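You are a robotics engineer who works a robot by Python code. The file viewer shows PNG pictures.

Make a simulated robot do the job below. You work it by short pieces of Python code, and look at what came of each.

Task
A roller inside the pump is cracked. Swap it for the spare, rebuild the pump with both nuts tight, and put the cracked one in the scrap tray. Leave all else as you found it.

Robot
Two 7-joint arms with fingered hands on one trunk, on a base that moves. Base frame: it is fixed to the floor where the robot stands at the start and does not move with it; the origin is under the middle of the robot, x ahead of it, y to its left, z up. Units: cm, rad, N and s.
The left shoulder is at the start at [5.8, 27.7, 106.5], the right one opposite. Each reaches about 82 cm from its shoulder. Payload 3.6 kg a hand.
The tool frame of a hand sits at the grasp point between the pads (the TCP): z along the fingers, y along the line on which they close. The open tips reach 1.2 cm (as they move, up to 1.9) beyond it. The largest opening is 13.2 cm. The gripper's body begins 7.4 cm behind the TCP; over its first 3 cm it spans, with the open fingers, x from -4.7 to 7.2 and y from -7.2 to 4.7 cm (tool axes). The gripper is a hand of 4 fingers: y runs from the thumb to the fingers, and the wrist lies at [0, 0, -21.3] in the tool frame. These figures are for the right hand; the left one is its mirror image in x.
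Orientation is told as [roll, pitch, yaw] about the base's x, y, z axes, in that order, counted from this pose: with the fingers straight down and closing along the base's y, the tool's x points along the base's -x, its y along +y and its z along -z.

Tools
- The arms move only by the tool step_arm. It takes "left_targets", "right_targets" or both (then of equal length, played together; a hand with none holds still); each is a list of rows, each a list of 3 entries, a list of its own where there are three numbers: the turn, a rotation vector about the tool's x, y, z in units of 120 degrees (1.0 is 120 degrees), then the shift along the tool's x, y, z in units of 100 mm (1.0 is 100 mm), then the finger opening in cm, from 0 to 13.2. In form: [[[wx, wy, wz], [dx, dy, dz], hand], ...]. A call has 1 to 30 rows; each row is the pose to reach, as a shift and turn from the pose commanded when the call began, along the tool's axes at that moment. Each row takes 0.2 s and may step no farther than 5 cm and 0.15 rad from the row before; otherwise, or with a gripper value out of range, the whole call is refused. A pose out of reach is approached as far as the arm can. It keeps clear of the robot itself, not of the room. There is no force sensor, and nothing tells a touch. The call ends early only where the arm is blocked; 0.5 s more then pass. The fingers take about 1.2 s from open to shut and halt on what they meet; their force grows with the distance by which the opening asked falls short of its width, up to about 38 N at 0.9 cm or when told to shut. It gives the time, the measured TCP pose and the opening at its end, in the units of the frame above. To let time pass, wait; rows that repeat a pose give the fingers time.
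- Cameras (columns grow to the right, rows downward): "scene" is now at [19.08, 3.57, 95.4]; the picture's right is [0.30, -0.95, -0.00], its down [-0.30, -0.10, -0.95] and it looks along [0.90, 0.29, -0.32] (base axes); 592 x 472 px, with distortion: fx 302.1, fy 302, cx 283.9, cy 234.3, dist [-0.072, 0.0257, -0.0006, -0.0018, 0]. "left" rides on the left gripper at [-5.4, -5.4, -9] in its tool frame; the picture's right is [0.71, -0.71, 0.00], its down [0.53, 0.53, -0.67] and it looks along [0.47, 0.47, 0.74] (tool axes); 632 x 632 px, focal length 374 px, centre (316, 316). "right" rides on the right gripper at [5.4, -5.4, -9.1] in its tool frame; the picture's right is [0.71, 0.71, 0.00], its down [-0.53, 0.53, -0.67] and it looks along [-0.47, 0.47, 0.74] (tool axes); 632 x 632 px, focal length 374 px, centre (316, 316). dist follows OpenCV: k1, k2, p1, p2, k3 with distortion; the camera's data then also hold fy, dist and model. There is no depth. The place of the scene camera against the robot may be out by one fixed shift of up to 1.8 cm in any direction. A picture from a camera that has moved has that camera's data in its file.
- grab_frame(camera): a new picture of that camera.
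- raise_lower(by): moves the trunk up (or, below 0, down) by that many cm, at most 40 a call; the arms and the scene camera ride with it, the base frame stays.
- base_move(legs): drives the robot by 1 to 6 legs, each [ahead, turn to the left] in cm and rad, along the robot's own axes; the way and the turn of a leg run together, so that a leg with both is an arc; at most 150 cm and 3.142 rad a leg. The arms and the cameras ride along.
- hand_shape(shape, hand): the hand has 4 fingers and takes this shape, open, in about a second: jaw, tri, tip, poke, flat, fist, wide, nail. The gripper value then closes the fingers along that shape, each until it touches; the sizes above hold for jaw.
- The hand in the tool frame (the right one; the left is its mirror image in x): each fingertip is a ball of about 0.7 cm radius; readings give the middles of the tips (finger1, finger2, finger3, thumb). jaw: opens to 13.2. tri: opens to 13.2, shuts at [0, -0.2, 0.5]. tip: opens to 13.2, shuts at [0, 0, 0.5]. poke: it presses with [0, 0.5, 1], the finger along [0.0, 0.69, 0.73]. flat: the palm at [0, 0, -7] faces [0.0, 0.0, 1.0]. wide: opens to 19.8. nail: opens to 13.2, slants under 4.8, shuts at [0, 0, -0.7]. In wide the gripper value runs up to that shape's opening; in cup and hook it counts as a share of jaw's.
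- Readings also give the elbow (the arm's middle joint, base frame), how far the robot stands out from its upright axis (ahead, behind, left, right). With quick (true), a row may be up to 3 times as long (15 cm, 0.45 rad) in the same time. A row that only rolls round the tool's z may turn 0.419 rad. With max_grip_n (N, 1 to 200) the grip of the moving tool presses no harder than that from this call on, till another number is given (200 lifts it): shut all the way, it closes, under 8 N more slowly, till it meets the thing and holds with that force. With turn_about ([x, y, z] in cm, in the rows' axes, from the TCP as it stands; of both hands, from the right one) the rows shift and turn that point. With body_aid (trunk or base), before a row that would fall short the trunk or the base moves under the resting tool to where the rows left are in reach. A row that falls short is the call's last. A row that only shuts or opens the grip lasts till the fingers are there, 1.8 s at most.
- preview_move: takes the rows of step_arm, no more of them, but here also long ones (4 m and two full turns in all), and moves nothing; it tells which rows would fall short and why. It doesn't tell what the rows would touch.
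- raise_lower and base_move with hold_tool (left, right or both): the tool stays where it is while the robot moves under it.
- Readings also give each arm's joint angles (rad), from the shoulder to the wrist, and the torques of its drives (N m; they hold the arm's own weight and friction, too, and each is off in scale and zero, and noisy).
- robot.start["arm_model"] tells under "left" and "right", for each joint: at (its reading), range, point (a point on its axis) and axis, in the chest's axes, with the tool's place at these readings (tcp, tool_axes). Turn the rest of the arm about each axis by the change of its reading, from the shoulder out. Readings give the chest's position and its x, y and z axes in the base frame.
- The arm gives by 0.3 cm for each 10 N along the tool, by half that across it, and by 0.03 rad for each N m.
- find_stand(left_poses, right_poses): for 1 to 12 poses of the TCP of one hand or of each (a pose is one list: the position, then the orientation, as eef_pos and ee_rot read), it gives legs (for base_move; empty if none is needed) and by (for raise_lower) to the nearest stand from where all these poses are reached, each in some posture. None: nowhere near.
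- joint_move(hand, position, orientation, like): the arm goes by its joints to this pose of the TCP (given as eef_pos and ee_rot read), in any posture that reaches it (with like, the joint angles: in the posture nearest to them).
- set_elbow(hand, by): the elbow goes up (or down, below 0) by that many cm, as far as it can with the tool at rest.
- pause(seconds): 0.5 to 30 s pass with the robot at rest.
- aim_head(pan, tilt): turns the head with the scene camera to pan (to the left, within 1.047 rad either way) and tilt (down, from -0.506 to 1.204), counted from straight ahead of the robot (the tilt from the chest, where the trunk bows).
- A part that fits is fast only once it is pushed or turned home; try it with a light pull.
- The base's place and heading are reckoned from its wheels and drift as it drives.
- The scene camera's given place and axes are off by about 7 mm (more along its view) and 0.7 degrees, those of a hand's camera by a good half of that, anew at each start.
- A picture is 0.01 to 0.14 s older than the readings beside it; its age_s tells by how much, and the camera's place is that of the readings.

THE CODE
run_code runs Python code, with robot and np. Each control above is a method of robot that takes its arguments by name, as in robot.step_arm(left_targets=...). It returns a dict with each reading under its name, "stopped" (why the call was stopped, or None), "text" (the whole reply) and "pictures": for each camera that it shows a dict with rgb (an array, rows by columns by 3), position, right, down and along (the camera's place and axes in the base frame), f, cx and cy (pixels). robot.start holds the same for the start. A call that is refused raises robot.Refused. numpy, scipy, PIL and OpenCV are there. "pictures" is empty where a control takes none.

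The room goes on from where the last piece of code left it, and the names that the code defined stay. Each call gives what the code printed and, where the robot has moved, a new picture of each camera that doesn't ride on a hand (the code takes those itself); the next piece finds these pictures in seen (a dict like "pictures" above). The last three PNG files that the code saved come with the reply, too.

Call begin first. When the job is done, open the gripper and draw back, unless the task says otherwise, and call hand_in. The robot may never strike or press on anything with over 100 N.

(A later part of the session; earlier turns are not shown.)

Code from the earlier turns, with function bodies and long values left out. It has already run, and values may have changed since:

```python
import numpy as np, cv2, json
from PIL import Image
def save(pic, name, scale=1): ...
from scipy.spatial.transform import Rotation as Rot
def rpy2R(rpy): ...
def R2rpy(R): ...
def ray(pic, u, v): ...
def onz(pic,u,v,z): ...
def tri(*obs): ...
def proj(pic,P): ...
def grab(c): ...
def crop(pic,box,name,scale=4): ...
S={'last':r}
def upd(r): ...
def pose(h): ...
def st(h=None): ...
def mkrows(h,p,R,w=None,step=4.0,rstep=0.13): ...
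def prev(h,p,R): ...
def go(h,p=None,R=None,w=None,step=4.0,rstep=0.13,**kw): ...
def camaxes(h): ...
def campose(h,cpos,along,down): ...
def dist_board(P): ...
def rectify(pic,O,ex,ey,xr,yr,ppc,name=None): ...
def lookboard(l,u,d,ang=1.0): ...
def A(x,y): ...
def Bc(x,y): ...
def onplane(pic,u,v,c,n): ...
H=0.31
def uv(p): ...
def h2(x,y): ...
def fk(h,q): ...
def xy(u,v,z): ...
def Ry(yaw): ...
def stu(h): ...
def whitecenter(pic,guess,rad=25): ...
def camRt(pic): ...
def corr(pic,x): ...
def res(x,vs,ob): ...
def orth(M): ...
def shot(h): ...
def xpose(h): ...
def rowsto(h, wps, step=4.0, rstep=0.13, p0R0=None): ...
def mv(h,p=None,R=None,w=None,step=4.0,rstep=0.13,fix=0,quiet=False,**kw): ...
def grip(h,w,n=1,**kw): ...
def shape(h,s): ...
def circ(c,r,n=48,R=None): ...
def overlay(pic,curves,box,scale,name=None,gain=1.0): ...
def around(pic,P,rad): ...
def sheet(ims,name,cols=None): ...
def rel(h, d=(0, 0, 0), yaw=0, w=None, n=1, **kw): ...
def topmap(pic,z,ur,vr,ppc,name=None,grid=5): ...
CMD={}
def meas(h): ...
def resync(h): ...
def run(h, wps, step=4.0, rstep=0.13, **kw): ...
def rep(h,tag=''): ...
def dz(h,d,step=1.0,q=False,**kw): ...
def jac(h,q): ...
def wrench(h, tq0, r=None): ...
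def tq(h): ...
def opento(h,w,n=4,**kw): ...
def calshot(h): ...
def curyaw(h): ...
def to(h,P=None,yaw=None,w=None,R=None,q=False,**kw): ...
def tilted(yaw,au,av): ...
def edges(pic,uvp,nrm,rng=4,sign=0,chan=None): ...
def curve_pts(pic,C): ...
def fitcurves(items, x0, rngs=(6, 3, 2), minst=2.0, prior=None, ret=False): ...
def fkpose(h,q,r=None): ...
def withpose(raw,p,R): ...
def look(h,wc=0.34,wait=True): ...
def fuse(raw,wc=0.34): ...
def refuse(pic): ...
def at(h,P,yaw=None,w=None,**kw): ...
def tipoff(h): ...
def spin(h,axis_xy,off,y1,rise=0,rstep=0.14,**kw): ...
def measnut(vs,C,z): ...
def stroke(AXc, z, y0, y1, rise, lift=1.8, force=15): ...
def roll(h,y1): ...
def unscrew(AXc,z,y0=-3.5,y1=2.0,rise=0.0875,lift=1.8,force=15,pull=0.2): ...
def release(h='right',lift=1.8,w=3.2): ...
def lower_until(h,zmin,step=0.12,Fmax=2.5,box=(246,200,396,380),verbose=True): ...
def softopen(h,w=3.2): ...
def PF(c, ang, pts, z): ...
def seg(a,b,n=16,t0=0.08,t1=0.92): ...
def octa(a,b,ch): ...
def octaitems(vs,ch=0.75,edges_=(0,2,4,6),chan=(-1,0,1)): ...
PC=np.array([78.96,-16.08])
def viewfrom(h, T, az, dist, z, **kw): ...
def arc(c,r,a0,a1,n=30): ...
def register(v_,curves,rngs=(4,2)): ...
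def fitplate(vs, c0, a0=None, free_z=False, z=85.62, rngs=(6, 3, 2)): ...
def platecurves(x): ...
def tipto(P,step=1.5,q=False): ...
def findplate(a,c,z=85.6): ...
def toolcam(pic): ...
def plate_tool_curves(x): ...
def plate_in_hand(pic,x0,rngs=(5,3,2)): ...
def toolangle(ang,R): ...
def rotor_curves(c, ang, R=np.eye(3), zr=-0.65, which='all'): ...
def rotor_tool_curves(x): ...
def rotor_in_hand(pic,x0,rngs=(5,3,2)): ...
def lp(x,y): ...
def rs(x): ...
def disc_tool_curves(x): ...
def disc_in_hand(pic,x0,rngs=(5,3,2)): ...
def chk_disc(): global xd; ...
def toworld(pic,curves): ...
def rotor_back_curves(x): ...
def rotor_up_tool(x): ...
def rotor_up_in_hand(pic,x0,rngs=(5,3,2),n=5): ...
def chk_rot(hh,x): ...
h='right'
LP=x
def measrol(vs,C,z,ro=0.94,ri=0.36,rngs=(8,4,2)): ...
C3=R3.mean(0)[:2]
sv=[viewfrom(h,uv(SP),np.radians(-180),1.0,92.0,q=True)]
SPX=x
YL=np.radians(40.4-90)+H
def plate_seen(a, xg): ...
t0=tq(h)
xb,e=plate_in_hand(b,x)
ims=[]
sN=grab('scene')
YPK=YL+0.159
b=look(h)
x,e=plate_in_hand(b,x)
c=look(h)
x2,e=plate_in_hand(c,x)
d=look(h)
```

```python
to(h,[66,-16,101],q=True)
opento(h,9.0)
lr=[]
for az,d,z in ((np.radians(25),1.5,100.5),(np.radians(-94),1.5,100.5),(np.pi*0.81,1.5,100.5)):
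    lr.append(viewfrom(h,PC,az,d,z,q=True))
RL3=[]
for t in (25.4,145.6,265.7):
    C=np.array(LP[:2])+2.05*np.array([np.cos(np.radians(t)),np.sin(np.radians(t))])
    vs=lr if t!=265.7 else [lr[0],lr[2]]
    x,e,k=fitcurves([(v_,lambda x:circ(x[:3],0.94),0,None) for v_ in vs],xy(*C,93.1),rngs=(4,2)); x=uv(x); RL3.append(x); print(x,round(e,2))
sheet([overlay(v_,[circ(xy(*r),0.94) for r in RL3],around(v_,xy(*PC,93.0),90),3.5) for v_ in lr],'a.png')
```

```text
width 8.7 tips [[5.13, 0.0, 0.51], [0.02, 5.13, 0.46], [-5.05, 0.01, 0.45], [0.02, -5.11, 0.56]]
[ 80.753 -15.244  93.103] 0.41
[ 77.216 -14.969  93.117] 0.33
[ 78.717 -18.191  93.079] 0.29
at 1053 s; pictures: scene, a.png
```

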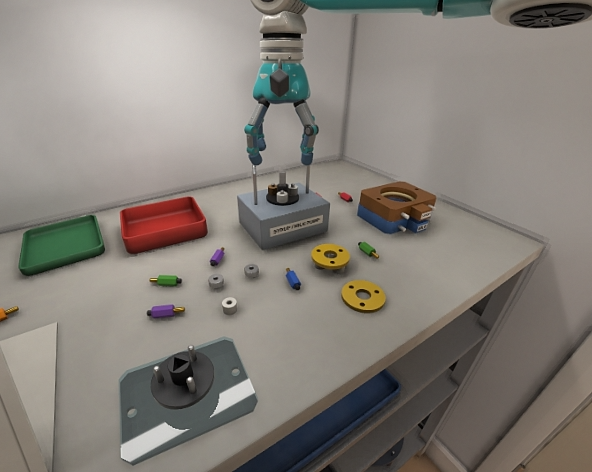

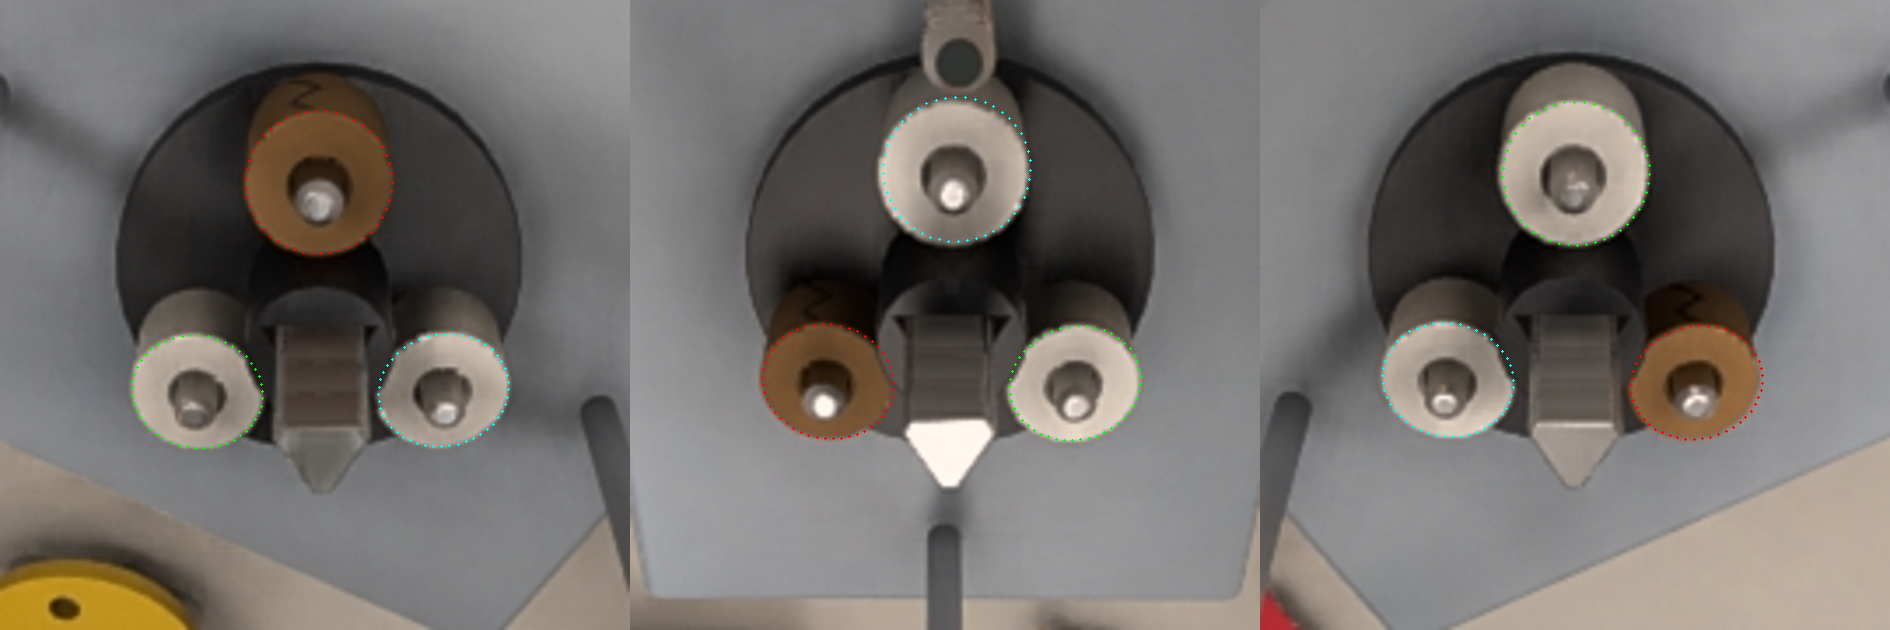

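```python
CR=RL3[0].copy(); print(CR)
YC=np.radians(130.6)-np.pi/2+H; print(YC)
at(h,[CR[0],CR[1],102.5],YC,q=True)
shape(h,'tip'); opento(h,3.0,6)
at(h,[CR[0],CR[1],98.5],YC,step=1.5)
a=look(h); sN=grab('scene')
sheet([overlay(a,[circ(xy(*CR),0.94)],(0,0,632,632),1.25),Image.fromarray(sN['rgb']).crop((205,70,365,230)).resize((790,790),Image.BICUBIC)],'a.png')
```

```text
[ 80.753 -15.244  93.103]
1.0186036763096977
width 2.94 tips [[9.32, 0.02, -0.73], [-0.01, 2.16, 0.49], [-9.48, 0.04, -0.88], [0.02, -2.23, 0.58]]
 right cmd [ 80.81 -15.13  98.44] err [-0.03  0.1   0.19] rerr [-0.001 -0.     0.001] w 2.94 q7 -1.888 elb [ 53. -23. 122.] tq [16.14, 6.89, 4.22, 0.76, -0.01, -0.07, 0.05]
at 1063 s; pictures: scene, a.png
```

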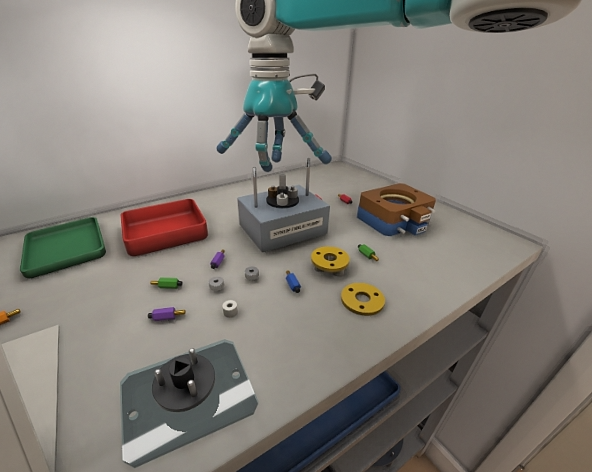

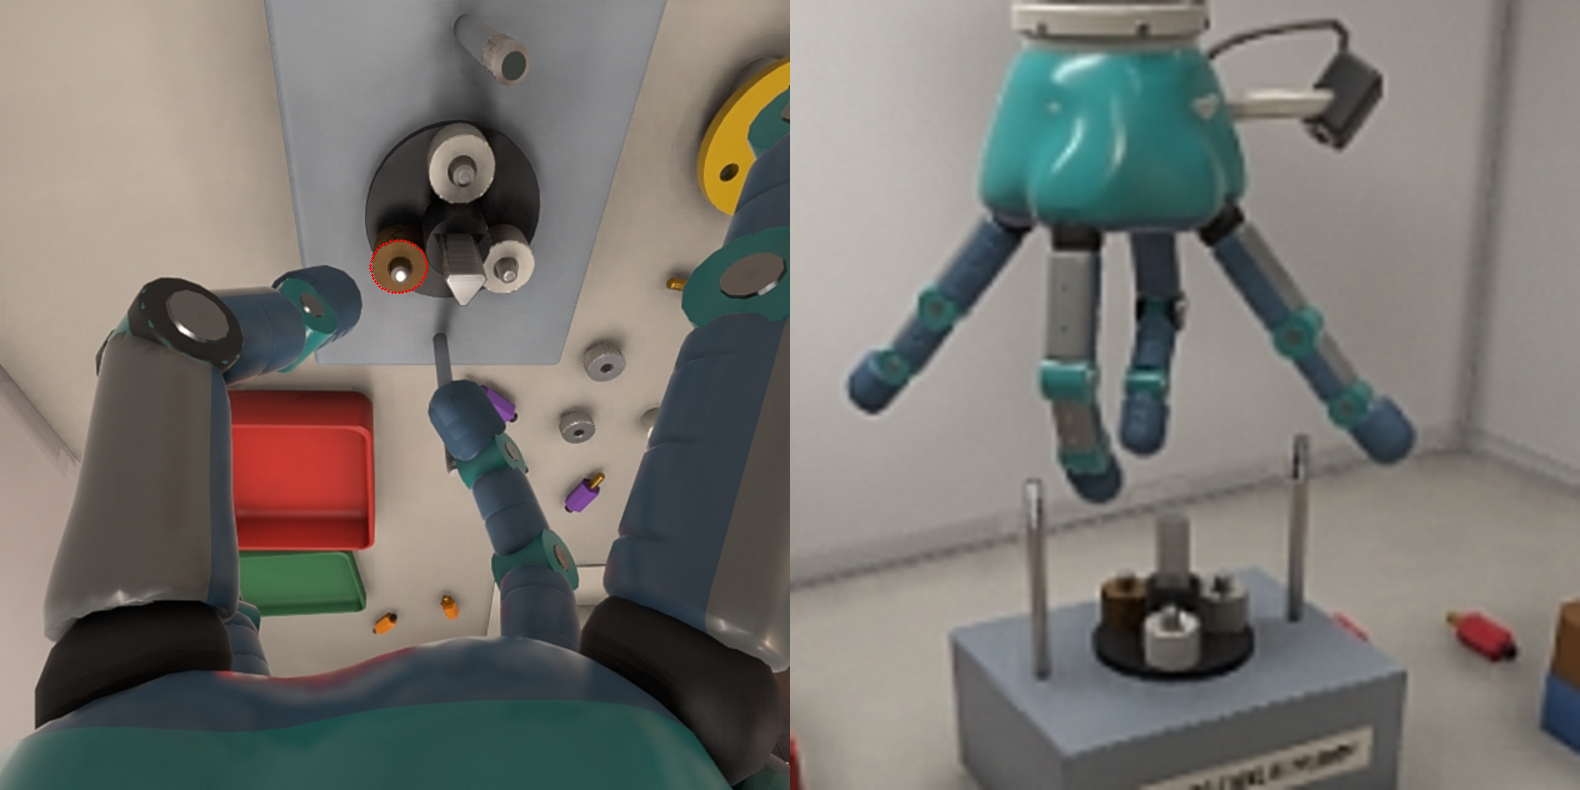

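```python
def rol_curves(x):
    R=Rot.from_rotvec([x[3],x[4],0]).as_matrix() if len(x)>3 else np.eye(3)
    return [circ(x[:3],0.94,64,R),circ(x[:3],0.42,32,R)]
def rol_seen(a,C,zprior=0.05,rngs=(7,4,2)):
    # roller's top (C in the counter frame) in the tool frame
    x0=a['fR'].T@(xy(*C)-a['fp']); t=toolcam(a)
    x,e,k=fitcurves([(t,lambda x:circ(x[:3],0.94,64),0,None)],x0,rngs=rngs,prior=[10,10,zprior*0.3]); return x,e
t0=tq(h)
for z in (97,95.8,94.8):
    at(h,[CR[0],CR[1]-0.1,z],YC,q=True); a=look(h,wc=0,wait=False); x,e=rol_seen(a,CR); print(z,x,round(e,2),np.round(wrench(h,t0),1))
a=look(h); x,e=rol_seen(a,CR); print(x,e,tipoff(h))
save(a,'b.png'); overlay(toolcam(a),rol_curves(x),(166,166,466,466),3,'a.png')
```

```text
97 [-0.06   0.     3.914] 0.13 [-0.1  0.3  0.5]
95.8 [-0.038  0.054  2.664] 0.21 [ 0.   0.3 -0.2]
94.8 [-0.061  0.109  1.709] 0.17 [ 0.3  0.1 -0.6]
[-0.014  0.053  1.642] 0.21228044160197473 [-0.08  -0.035  0.   ]
at 1066 s; pictures: scene, b.png, a.png
```

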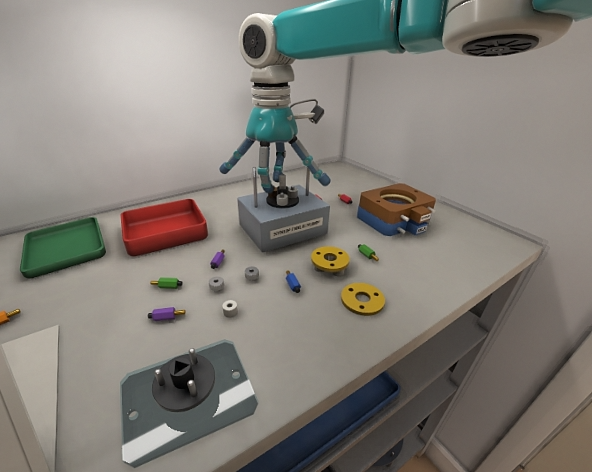

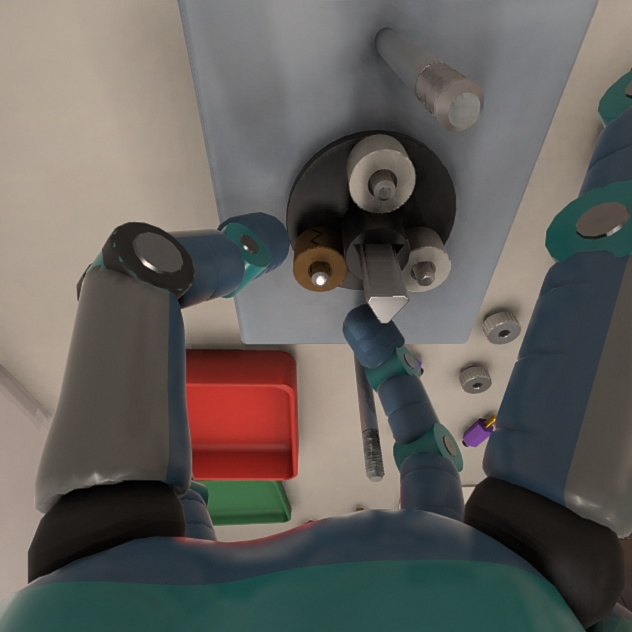

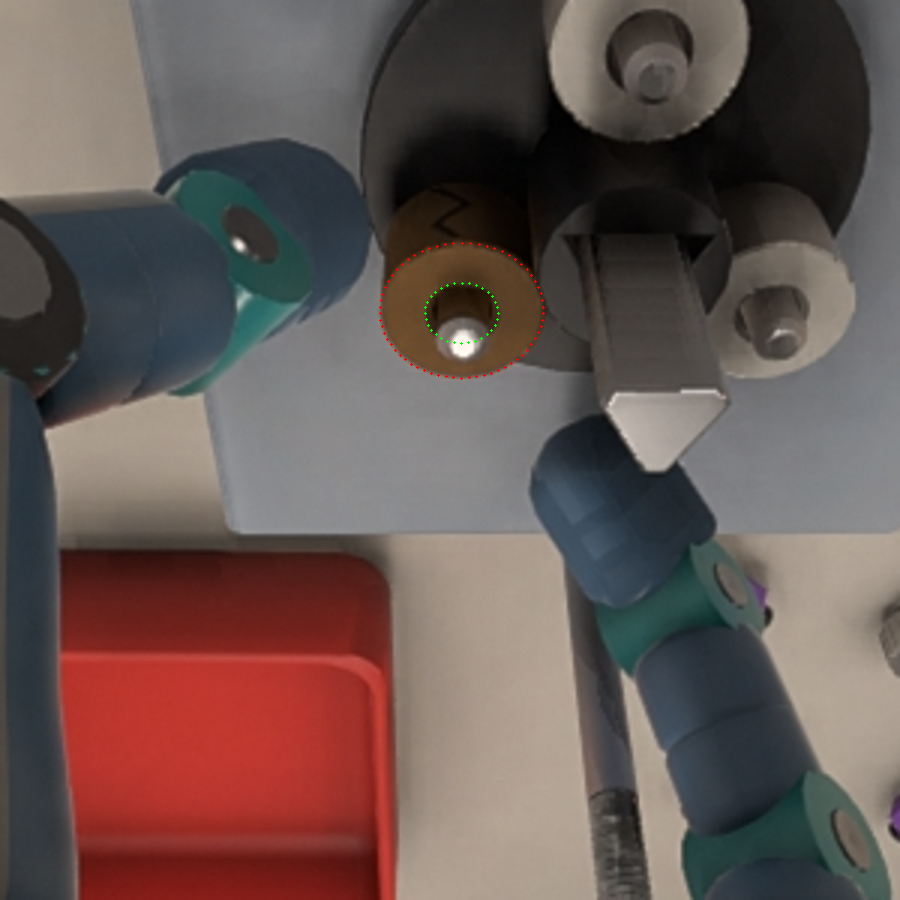

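```python
p=CMD[h][0]+CMD[h][1]@np.array([-0.02,0.07,1.52])
run(h,[(p,None,None)],step=0.6)
a=look(h); x,e=rol_seen(a,CR); print(x,e,np.round(wrench(h,t0),1)); t0=tq(h)
run(h,[(None,None,w) for w in (2.6,2.2,1.9,1.6,1.2,0,0,0)],max_grip_n=7)
b=look(h); x,e=rol_seen(b,CR); print(x,e,S['last']['right_width'],S['last']['right_fingertips'],np.round(wrench(h,t0),1)); CRCMD=CMD[h]; cr0=b
def rol_hand(a,x0,rngs=(5,3,2)):
    t=toolcam(a); x0=np.r_[x0,0,0][:5]
    x,e,k=fitcurves([(t,lambda x,i=i:rol_curves(x)[i],0,None) for i in range(1)],x0,rngs=rngs,prior=[3,3,1,0.1,0.1]); return x,e
ims=[overlay(toolcam(b),rol_curves(x),(216,216,416,416),3)]
for d in (0.3,0.4):
    dz(h,d,q=True); b=look(h,wc=0,wait=False); x,e=rol_hand(b,x); print(x,round(e,2),S['last']['right_width'],np.round(wrench(h,t0),1)); ims.append(overlay(toolcam(b),rol_curves(x),(216,216,416,416),3))
sheet(ims,'a.png')
```

```text
[-0.011  0.006  0.14 ] 0.14423685727366659 [0.4 0.5 0.1]
[-0.042 -0.045  0.143] 0.16217926284286807 2.1 [[7.48, 0.0, 0.39], [0.05, 1.4, 0.44], [-7.54, 0.03, 0.31], [-0.01, -1.54, 0.41]] [-0.  -0.4  0. ]
[-0.027 -0.058  0.116  0.01   0.014] 0.11 2.1 [ 0.3 -0.1 -1.3]
[-0.019 -0.063  0.106  0.016  0.008] 0.16 2.1 [-0.8 -0.1  1.4]
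at 1071 s; pictures: scene, a.png
```

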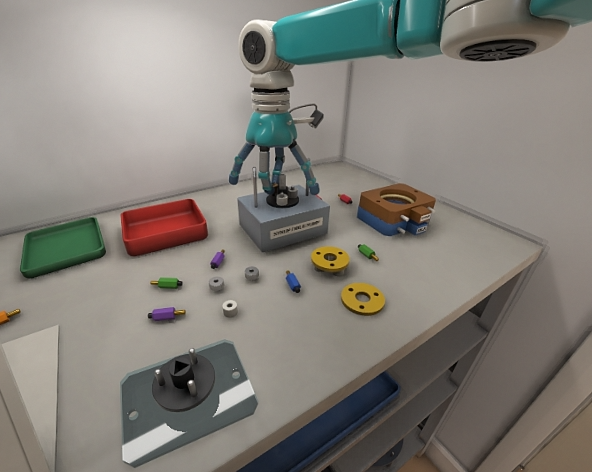

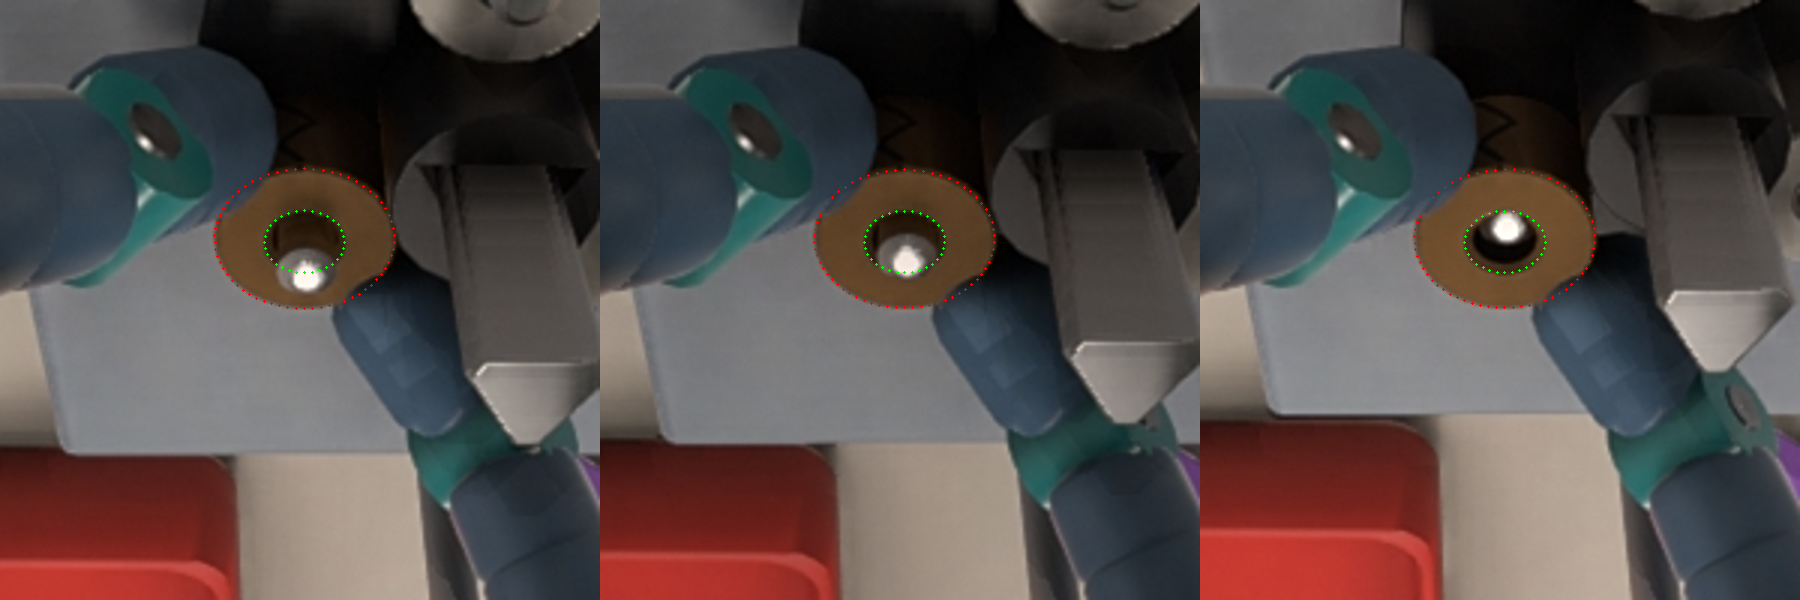

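```python
crup=[]; ims=[]
for d in (0.6,0.7,0.6,1.2):
    dz(h,d,q=True); b=look(h,wc=0,wait=False); x,e=rol_hand(b,x); print(round(CMD[h][0][2],2),x,round(e,2),S['last']['right_width'],np.round(wrench(h,t0),1)); crup.append((CMD[h],b,x)); ims.append(overlay(toolcam(b),rol_curves(x),(216,166,416,366),2.4))
sheet(ims,'b.png')
dz(h,4.5,step=1.5,q=True)
b=look(h,wc=0,wait=False); x,e=rol_hand(b,x); print(x,e)
at(h,[68,-9,101],0.6,step=3,q=True)
at(h,[56.3,-4.3,93],H,step=3)
b=look(h); x,e=rol_hand(b,x); print(x,e,S['last']['right_fingertips']); save(b,'a.png')
```

```text
94.52 [-0.023 -0.054  0.118  0.024  0.016] 0.19 2.1 [-1.  -0.6  1.3]
95.22 [-0.02  -0.057  0.105  0.033  0.004] 0.21 2.1 [-1.  -0.2  1.3]
95.82 [-0.017 -0.054  0.108  0.046 -0.005] 0.23 2.1 [-0.8 -0.2  1.1]
97.02 [-0.046 -0.033  0.151  0.035 -0.003] 0.18 2.1 [ 0.2 -0.3 -1.4]
[-0.043 -0.052  0.117  0.025  0.011] 0.14588004619517553
 right cmd [56.36 -4.19 92.94] err [-0.09  0.06 -0.11] rerr [-0.002 -0.002  0.004] w 2.02 q7 -0.248 elb [ 47. -32. 116.] tq [11.29, 5.92, 5.29, 1.48, 0.11, -0.04, -0.03]
[-0.08   0.009  0.233  0.036  0.011] 0.18957588371053263 [[8.68, 0.07, -0.2], [0.04, 1.56, 0.41], [-8.63, -0.02, -0.17], [-0.01, -1.54, 0.41]]
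at 1078 s; pictures: scene, b.png, a.png
```

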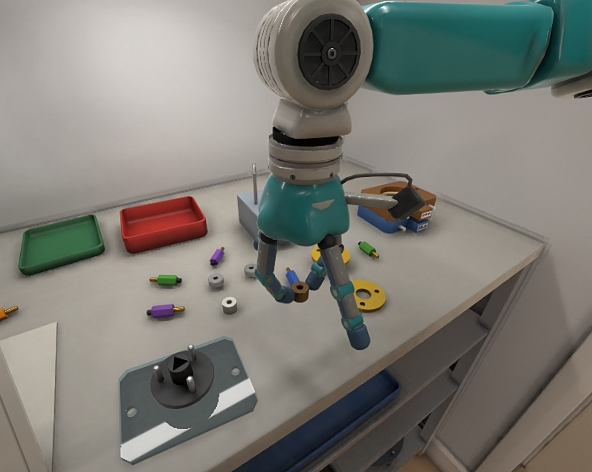

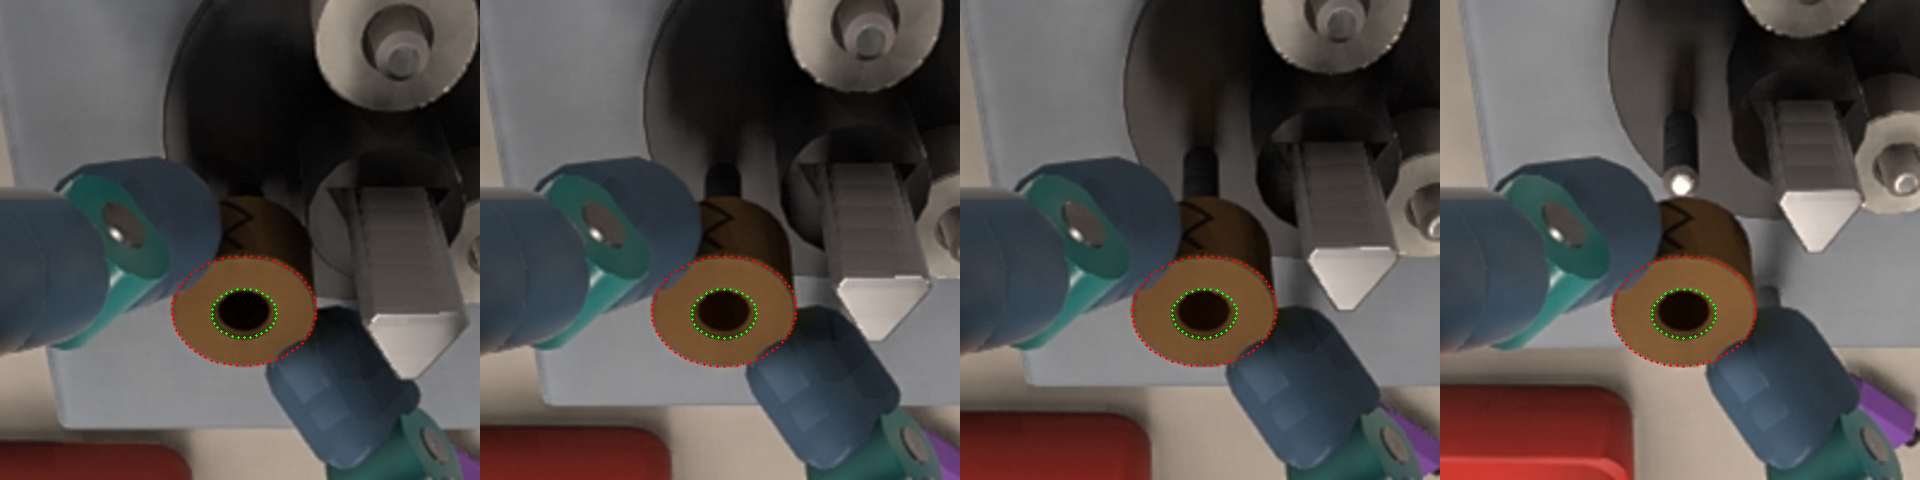

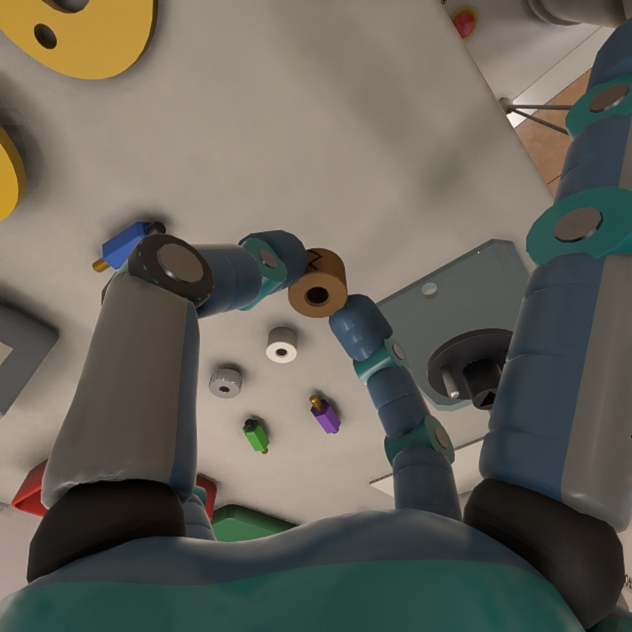

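```python
at(h,[56.3,-4.3,87.1],H,step=2,q=True)
o=lower_until(h,86.35,step=0.12,Fmax=1.8)
b=look(h,wait=False); x,e=rol_hand(b,x); print(x,e)
run(h,[(None,None,w) for w in (1.6,2.0,2.4,2.8,3.0,3.0)]); c=look(h)
dz(h,2.5,step=1,q=True); d=look(h)
CRP,e=measrol([c,d],(56.3,-4.3),86.4); print(CRP,e)
sheet([Image.fromarray(c['rgb']),Image.fromarray(d['rgb'])],'a.png')
```

```text
z 86.92 err [ 0.05  0.12 -0.12] F [ 0.3  0.2 -0.6] w 2.02
  z 86.8 err [ 0.03 -0.1  -0.13] F [ 0.2  0.4 -0.7] w 2.02
  z 86.68 err [ 0.01  0.01 -0.07] F [-0.1 -0.2  0. ] w 2.02
  z 86.56 err [ 0.01  0.05 -0.07] F [0.4 0.5 1.3] w 2.01
  z 86.44 err [ 0.09  0.09 -0.14] F [-0.4  0.4  2.3] w 1.99
[-0.085  0.002  0.018  0.005  0.01 ] 0.142522148652898
[56.567 -4.177 86.404] 0.36
at 1086 s; pictures: scene, a.png
```

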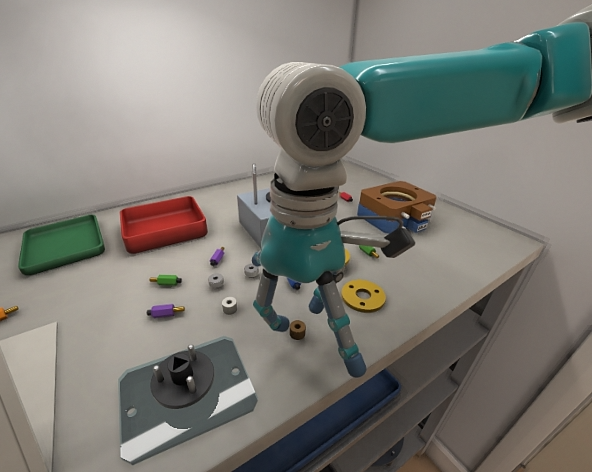

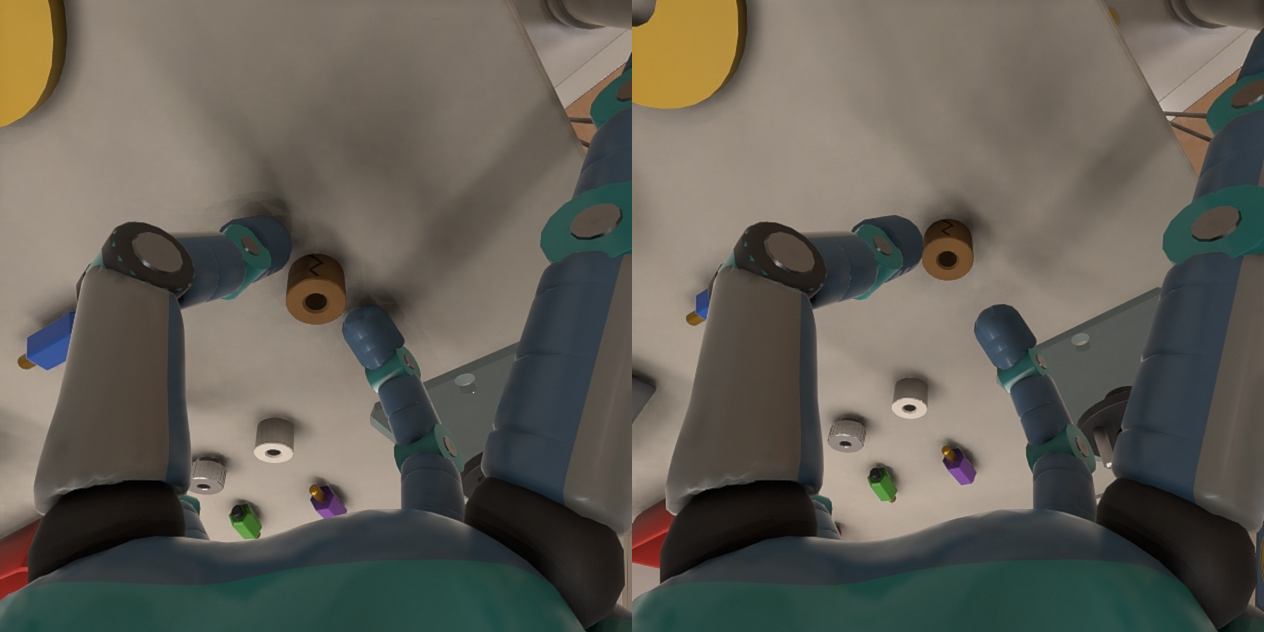

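```python
dz(h,5,step=2.5,q=True)
YS=H+np.radians(13)
at(h,[SPX[0],SPX[1],94],YS,q=True); a=look(h); sN=grab('scene')
def foot(C,yaw,z=85.6):
    R=Ry(yaw); out=[]
    for s in (-1,1):
        for r_ in (7.4,9.5): out.append(circ(xy(C[0],C[1],z)+R[:,0]*s*r_,0.85,24))
        out.append(circ(xy(C[0],C[1],z)+R[:,1]*s*2.2,0.85,24))
    return out
sheet([overlay(a,foot(SPX,YS),(0,0,632,632),1.4),overlay(sN,foot(SPX,YS),(120,210,380,420),4.2)],'a.png')
overlay(sv[0],foot(SPX,YS),(0,0,632,632),1.4,'b.png')
```

```text
at 1088 s; pictures: scene, b.png
```

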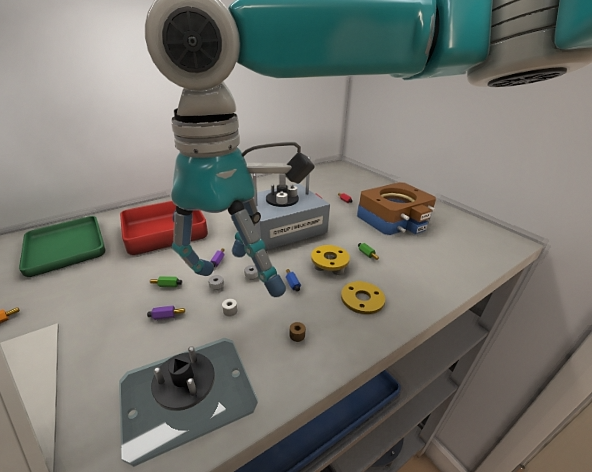

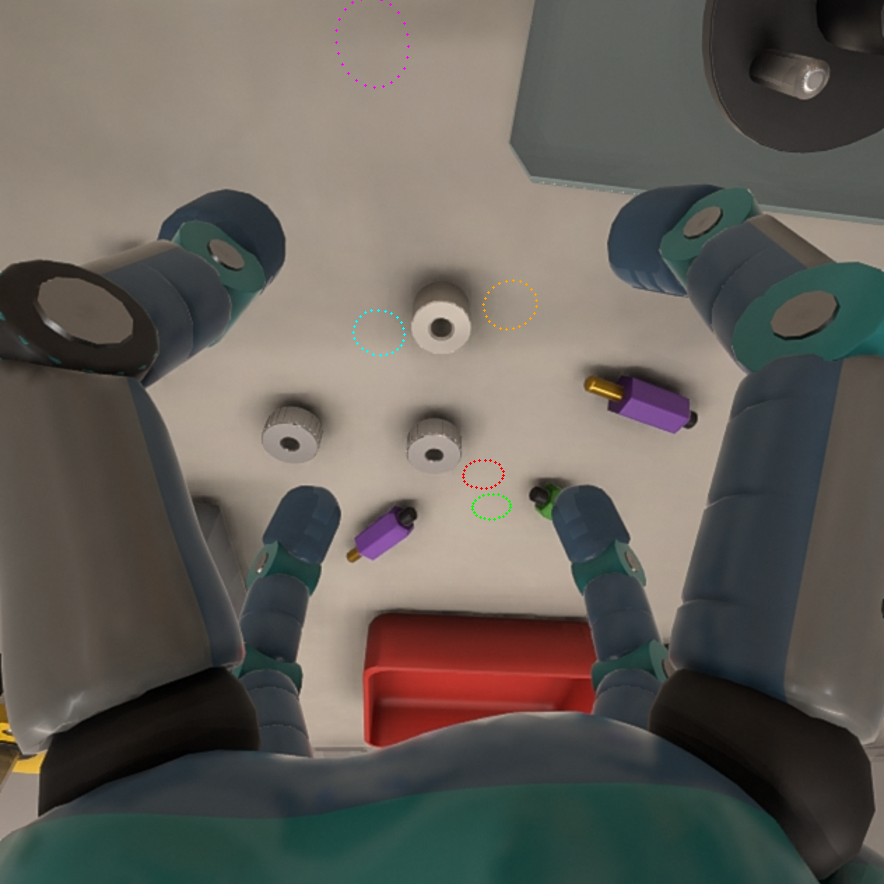

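```python
def pick_roller(C,yaw,depth=0.04,force=6,zap=2.0):
    at(h,[C[0],C[1],C[2]+zap],yaw,step=2,q=True)
    a=look(h); x,e=rol_seen(a,C); print('seen',x,round(e,2))
    run(h,[(CMD[h][0]+CMD[h][1]@np.array([x[0],x[1]+0.04,x[2]-0.7]),None,None)],step=0.8)
    a=look(h); x,e=rol_seen(a,C); print('seen',x,round(e,2)); t0=tq(h)
    run(h,[(CMD[h][0]+CMD[h][1]@np.array([x[0]*0.7,(x[1]+0.04)*0.7,x[2]-depth]),None,None)],step=0.4)
    a=look(h); x,e=rol_seen(a,C); print('seen',x,round(e,2),np.round(wrench(h,t0),1))
    run(h,[(None,None,w) for w in (2.6,2.2,1.9,1.6,1.2,0,0,0)],max_grip_n=force)
    b=look(h,wait=False); x,e=rol_hand(b,x); print('held',x,round(e,2),S['last']['right_width'],S['last']['right_fingertips'])
    dz(h,0.8,step=0.4,q=True); dz(h,1.7,step=0.9,q=True)
    c=look(h,wait=False); x,e=rol_hand(c,x); print('up',x,round(e,2),S['last']['right_width'])
    sheet([overlay(toolcam(v_),rol_curves(x) if v_ is c else [],(216,196,416,396),3) for v_ in (a,b,c)],'a.png')
    return x
xr=pick_roller([SPX[0],SPX[1],86.40],YS)
```

```text
seen [ 0.116 -0.027  1.946] 0.18
seen [-0.113 -0.073  0.619] 0.15
seen [ 0.007 -0.017  0.075] 0.13 [-0.  -0.   0.5]
held [ 0.015 -0.107 -0.     0.009 -0.01 ] 0.16 2.07 [[8.03, -0.08, 0.2], [0.01, 1.35, 0.3], [-7.68, -0.04, 0.36], [0.03, -1.36, 0.37]]
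up [-0.059 -0.051  0.11  -0.029  0.001] 0.22 2.07
at 1097 s; pictures: scene, a.png
```

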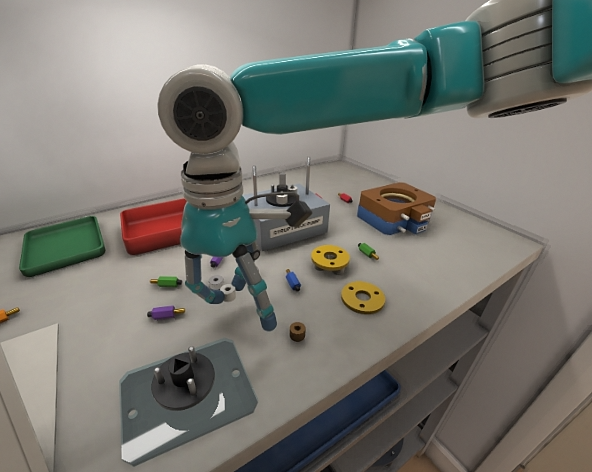

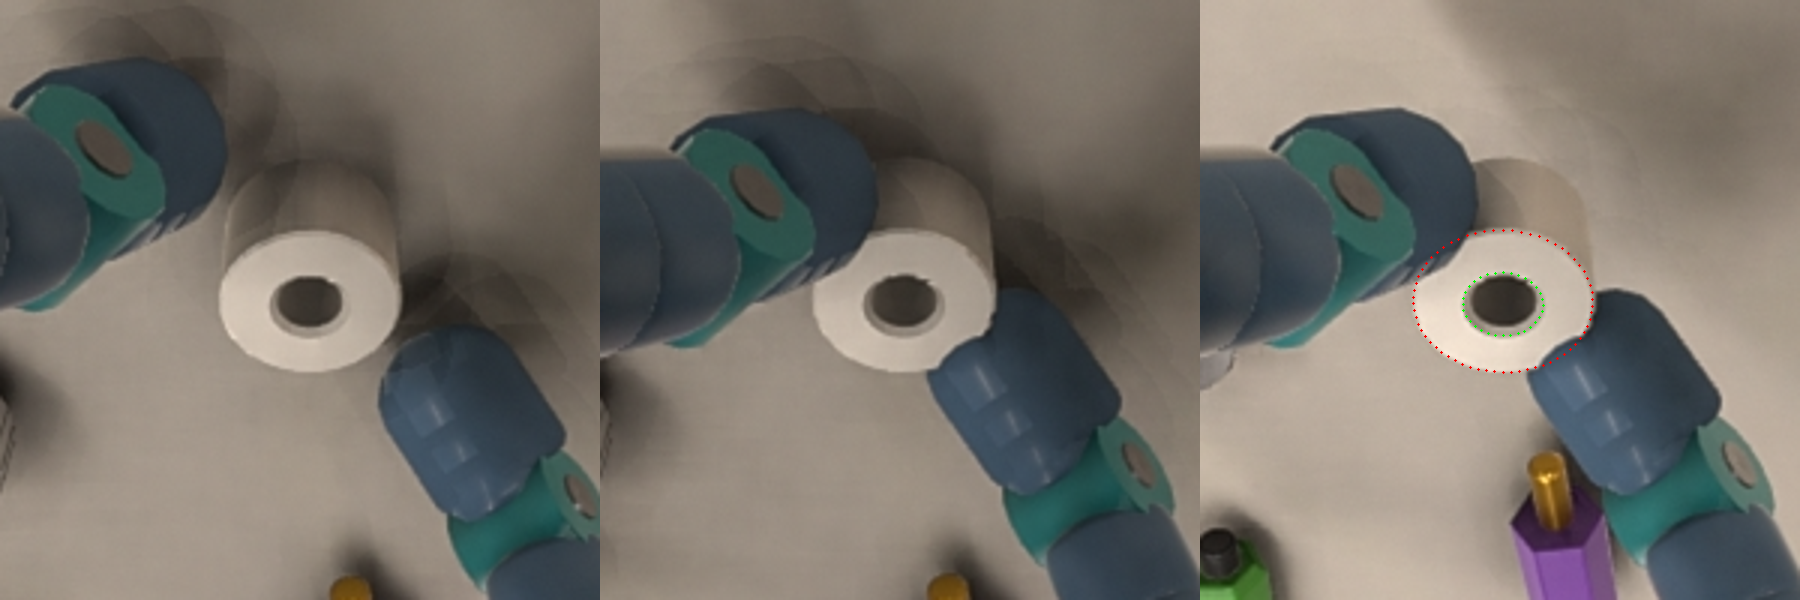

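```python
dz(h,12.5,step=3,q=True)
at(h,[CR[0],CR[1]-0.1,101.4],YC,step=3,q=True)
at(h,[CR[0],CR[1]-0.1,97.1],YC,step=1.5,q=True)
a=look(h)
def rol_full(x):
    R=Rot.from_rotvec([x[3],x[4],0]).as_matrix(); c=np.array(x[:3]); t=np.radians(np.linspace(-60,25,16))
    return [circ(c,0.94,64,R),circ(c,0.42,32,R),c+(np.stack([0.94*np.cos(t),0.94*np.sin(t),0*t+1.38],1))@R.T]
def rol_hand2(a,x0,rngs=(4,2,2),pz=0.03):
    t=toolcam(a); x0=np.r_[x0,0,0][:5]
    x,e,k=fitcurves([(t,lambda x,i=i:rol_full(x)[i],0,None) for i in (0,2)],x0,rngs=rngs,prior=[1,1,pz,0.1,0.1],minst=1.2)
    bot=x[:3]+Rot.from_rotvec([x[3],x[4],0]).as_matrix()[:,2]*1.38
    return x,bot,e
def rotor_seen(a,Cs,extra=(),rngs=(6,3,2),pz=0.02):
    # shift (tool frame) of the rotor from where the arm's readings put it, by the rollers on it
    t=toolcam(a); T=lambda P:(np.atleast_2d(P)-a['fp'])@a['fR']
    cur=[T(circ(xy(*C),0.94,64)) for C in Cs]+[T(c) for c in extra]
    x,e,k=fitcurves([(t,lambda x,c=c:c+x[:3],0,None) for c in cur],np.zeros(3),rngs=rngs,prior=[1,1,pz]); return x,e,[c+x for c in cur],T
xr,bot,e=rol_hand2(a,[0,-0.08,0.05]); print(xr,bot,e,S['last']['right_width'])
s,e,cur,T=rotor_seen(a,RL3[1:]); pin=T(xy(CR[0],CR[1],93.65))[0]+s; print(s,e,pin)
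xc,botc,e=rol_hand2(crup[3][1],[0,-0.05,0.12]); s0,e0,cur0,T0=rotor_seen(crup[3][1],RL3[1:]); print('ref',xc,botc,T0(xy(CR[0],CR[1],93.65))[0]+s0)
sheet([overlay(toolcam(a),rol_full(xr)+cur+[circ(pin,0.17,12)],(236,120,476,360),4),overlay(toolcam(crup[3][1]),[],(236,120,476,360),4)],'a.png')
```

```text
[-0.023 -0.026  0.059  0.027  0.004] [-0.018 -0.063  1.439] 0.12350946416273138 1.93
[-0.024  0.02   0.002] 0.6858584715737641 [-0.038  0.017  3.429]
ref [-0.045 -0.036  0.144  0.028 -0.002] [-0.048 -0.074  1.523] [-0.08  -0.035  3.491]
at 1102 s; pictures: scene, a.png
```

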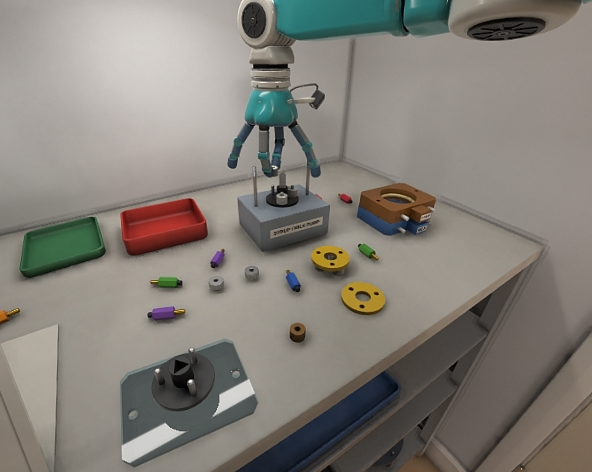

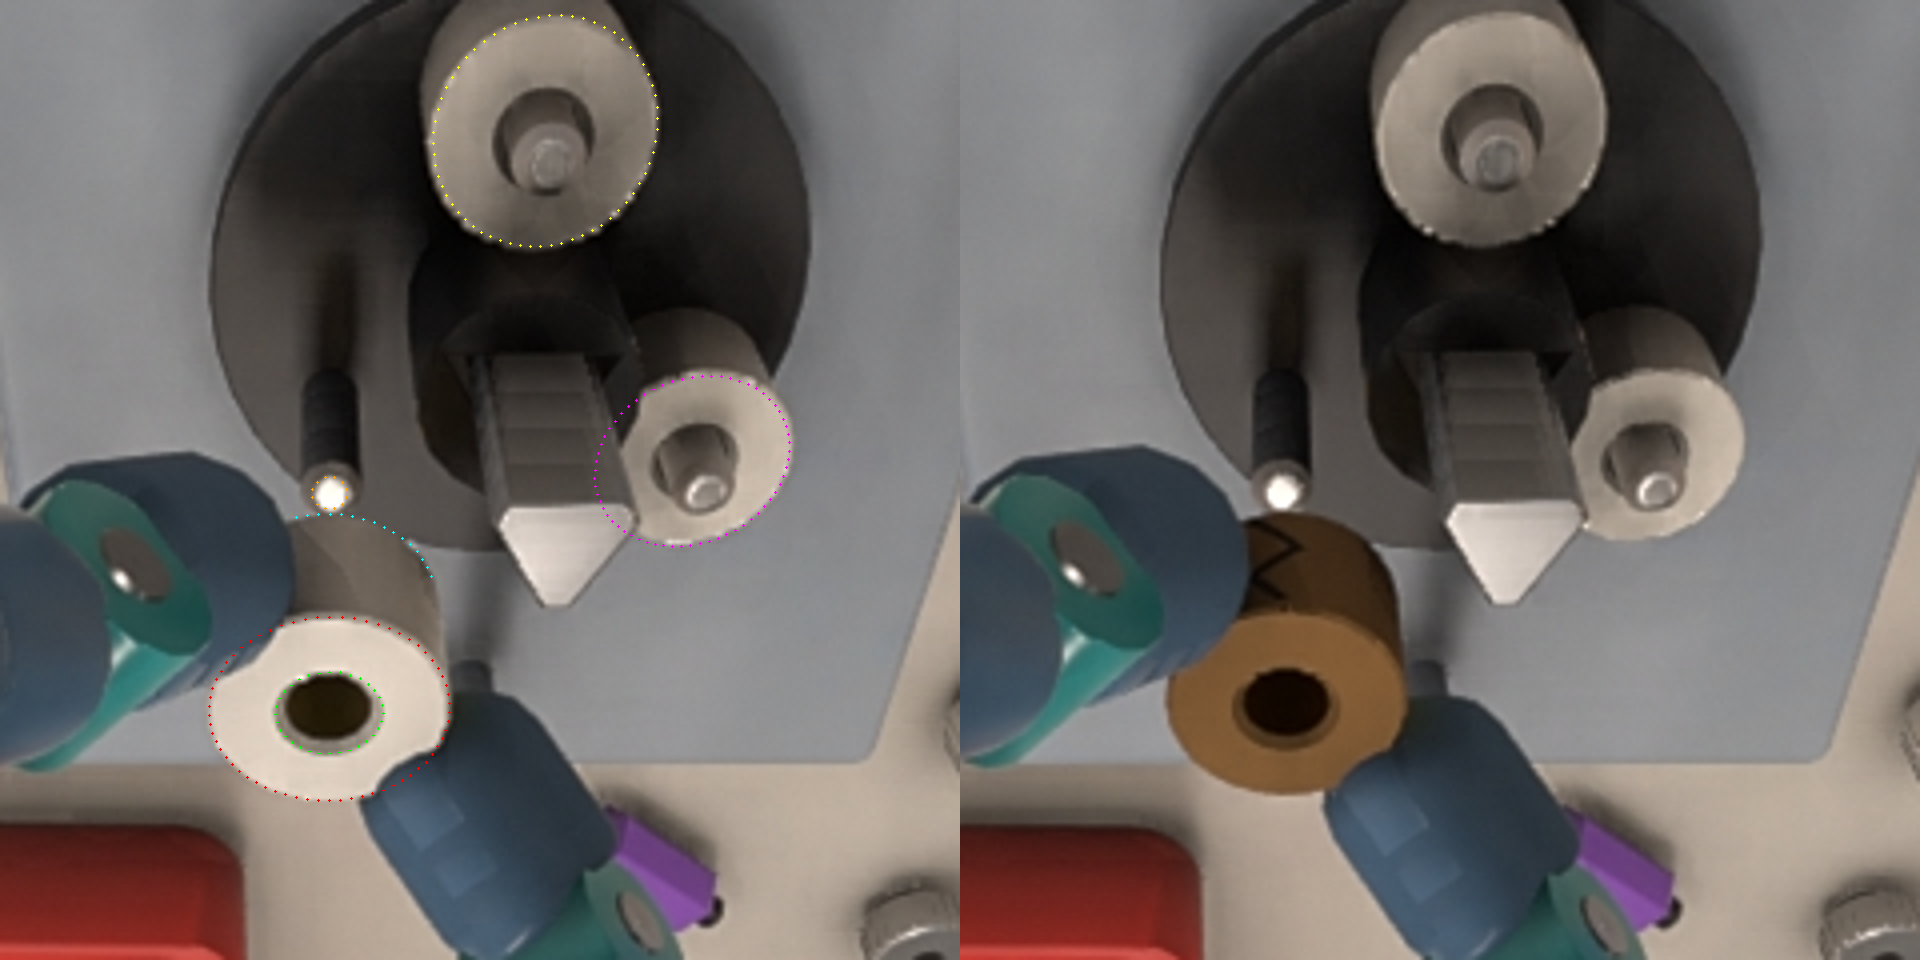

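```python
def insert_roller(PIN,ztip,ztop,others,xr,extra=(),Fmax=2.5):
    # PIN: u,v; ztip: pin's tip; ztop: roller's top when seated
    t0=tq(h); ims=[]
    for gap in (0.9,0.3,0.0,-0.25,-0.55,-0.9,-1.3,-1.65,-(ztip-(ztop-1.38))+0.06):
        a=look(h,wait=gap>-0.1); xr,bot,e=rol_hand2(a,xr); s,e2,cur,T=rotor_seen(a,others,extra); pin=T(xy(PIN[0],PIN[1],ztip))[0]+s; F=wrench(h,t0)
        d=pin-bot; print('gap',round(d[2],2),'off',np.round(d[:2],2),'rol',np.round(xr,2),'F',np.round(F,1),'w',S['last']['right_width'],round(e2,2))
        ims.append(overlay(toolcam(a),[rol_full(xr)[0]]+cur,(236,176,436,376),2.3))
        if F[2]>Fmax or abs(xr[3])>0.12 or abs(xr[4])>0.12: print('stop'); sheet(ims,'a.png',4); return False,xr
        k=0.7 if gap>-0.1 else 0.3
        run(h,[(CMD[h][0]+CMD[h][1]@np.array([d[0]*k,d[1]*k,d[2]-gap]),None,None)],step=0.6)
    a=look(h,wait=False); xr,bot,e=rol_hand2(a,xr); print('end top z',uv(a['fp']+a['fR']@xr[:3]),np.round(wrench(h,t0),1))
    ims.append(overlay(toolcam(a),[],(236,176,436,376),2.3)); sheet(ims[-8:],'a.png',4); return True,xr
ok,xr=insert_roller(CR,93.65,93.1,RL3[1:],xr)
```

```text
gap 1.98 off [-0.02  0.08] rol [-0.03 -0.02  0.06  0.03  0.  ] F [-0.3  0.1  1. ] w 1.93 0.66
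gap 0.83 off [-0.02  0.05] rol [-0.03 -0.03  0.07  0.02  0.  ] F [-0.1 -0.3  0.7] w 1.93 0.54
gap 0.4 off [0.03 0.06] rol [-0.03 -0.03  0.08  0.01  0.01] F [-0.  -0.3  1.7] w 1.93 0.46
gap -0.07 off [-0.02 -0.02] rol [-0.04 -0.02  0.08  0.02  0.  ] F [-0.4 -0.1  1.7] w 1.93 0.64
gap -0.18 off [ 0.03 -0.01] rol [-0.04 -0.02  0.08  0.02  0.  ] F [-0.7 -0.   2. ] w 1.93 0.57
gap -0.68 off [-0.04 -0.02] rol [-0.04 -0.02  0.09  0.03 -0.  ] F [ 0.4 -0.1 -0.5] w 1.93 0.61
gap -0.81 off [ 0.   -0.02] rol [-0.03 -0.02  0.09  0.03 -0.  ] F [-0.5 -0.   1.7] w 1.93 0.56
gap -1.44 off [-0.03 -0.02] rol [-0.04 -0.02  0.09  0.02 -0.01] F [-0.7 -0.3  0.9] w 1.93 0.5
gap -1.75 off [-0.05 -0.09] rol [-0.05 -0.02  0.09  0.01  0.01] F [-0.5 -0.2  2. ] w 1.93 0.24
end top z [ 80.785 -15.186  93.353] [-0.5 -0.1  0.7]
at 1109 s; pictures: scene, a.png
```

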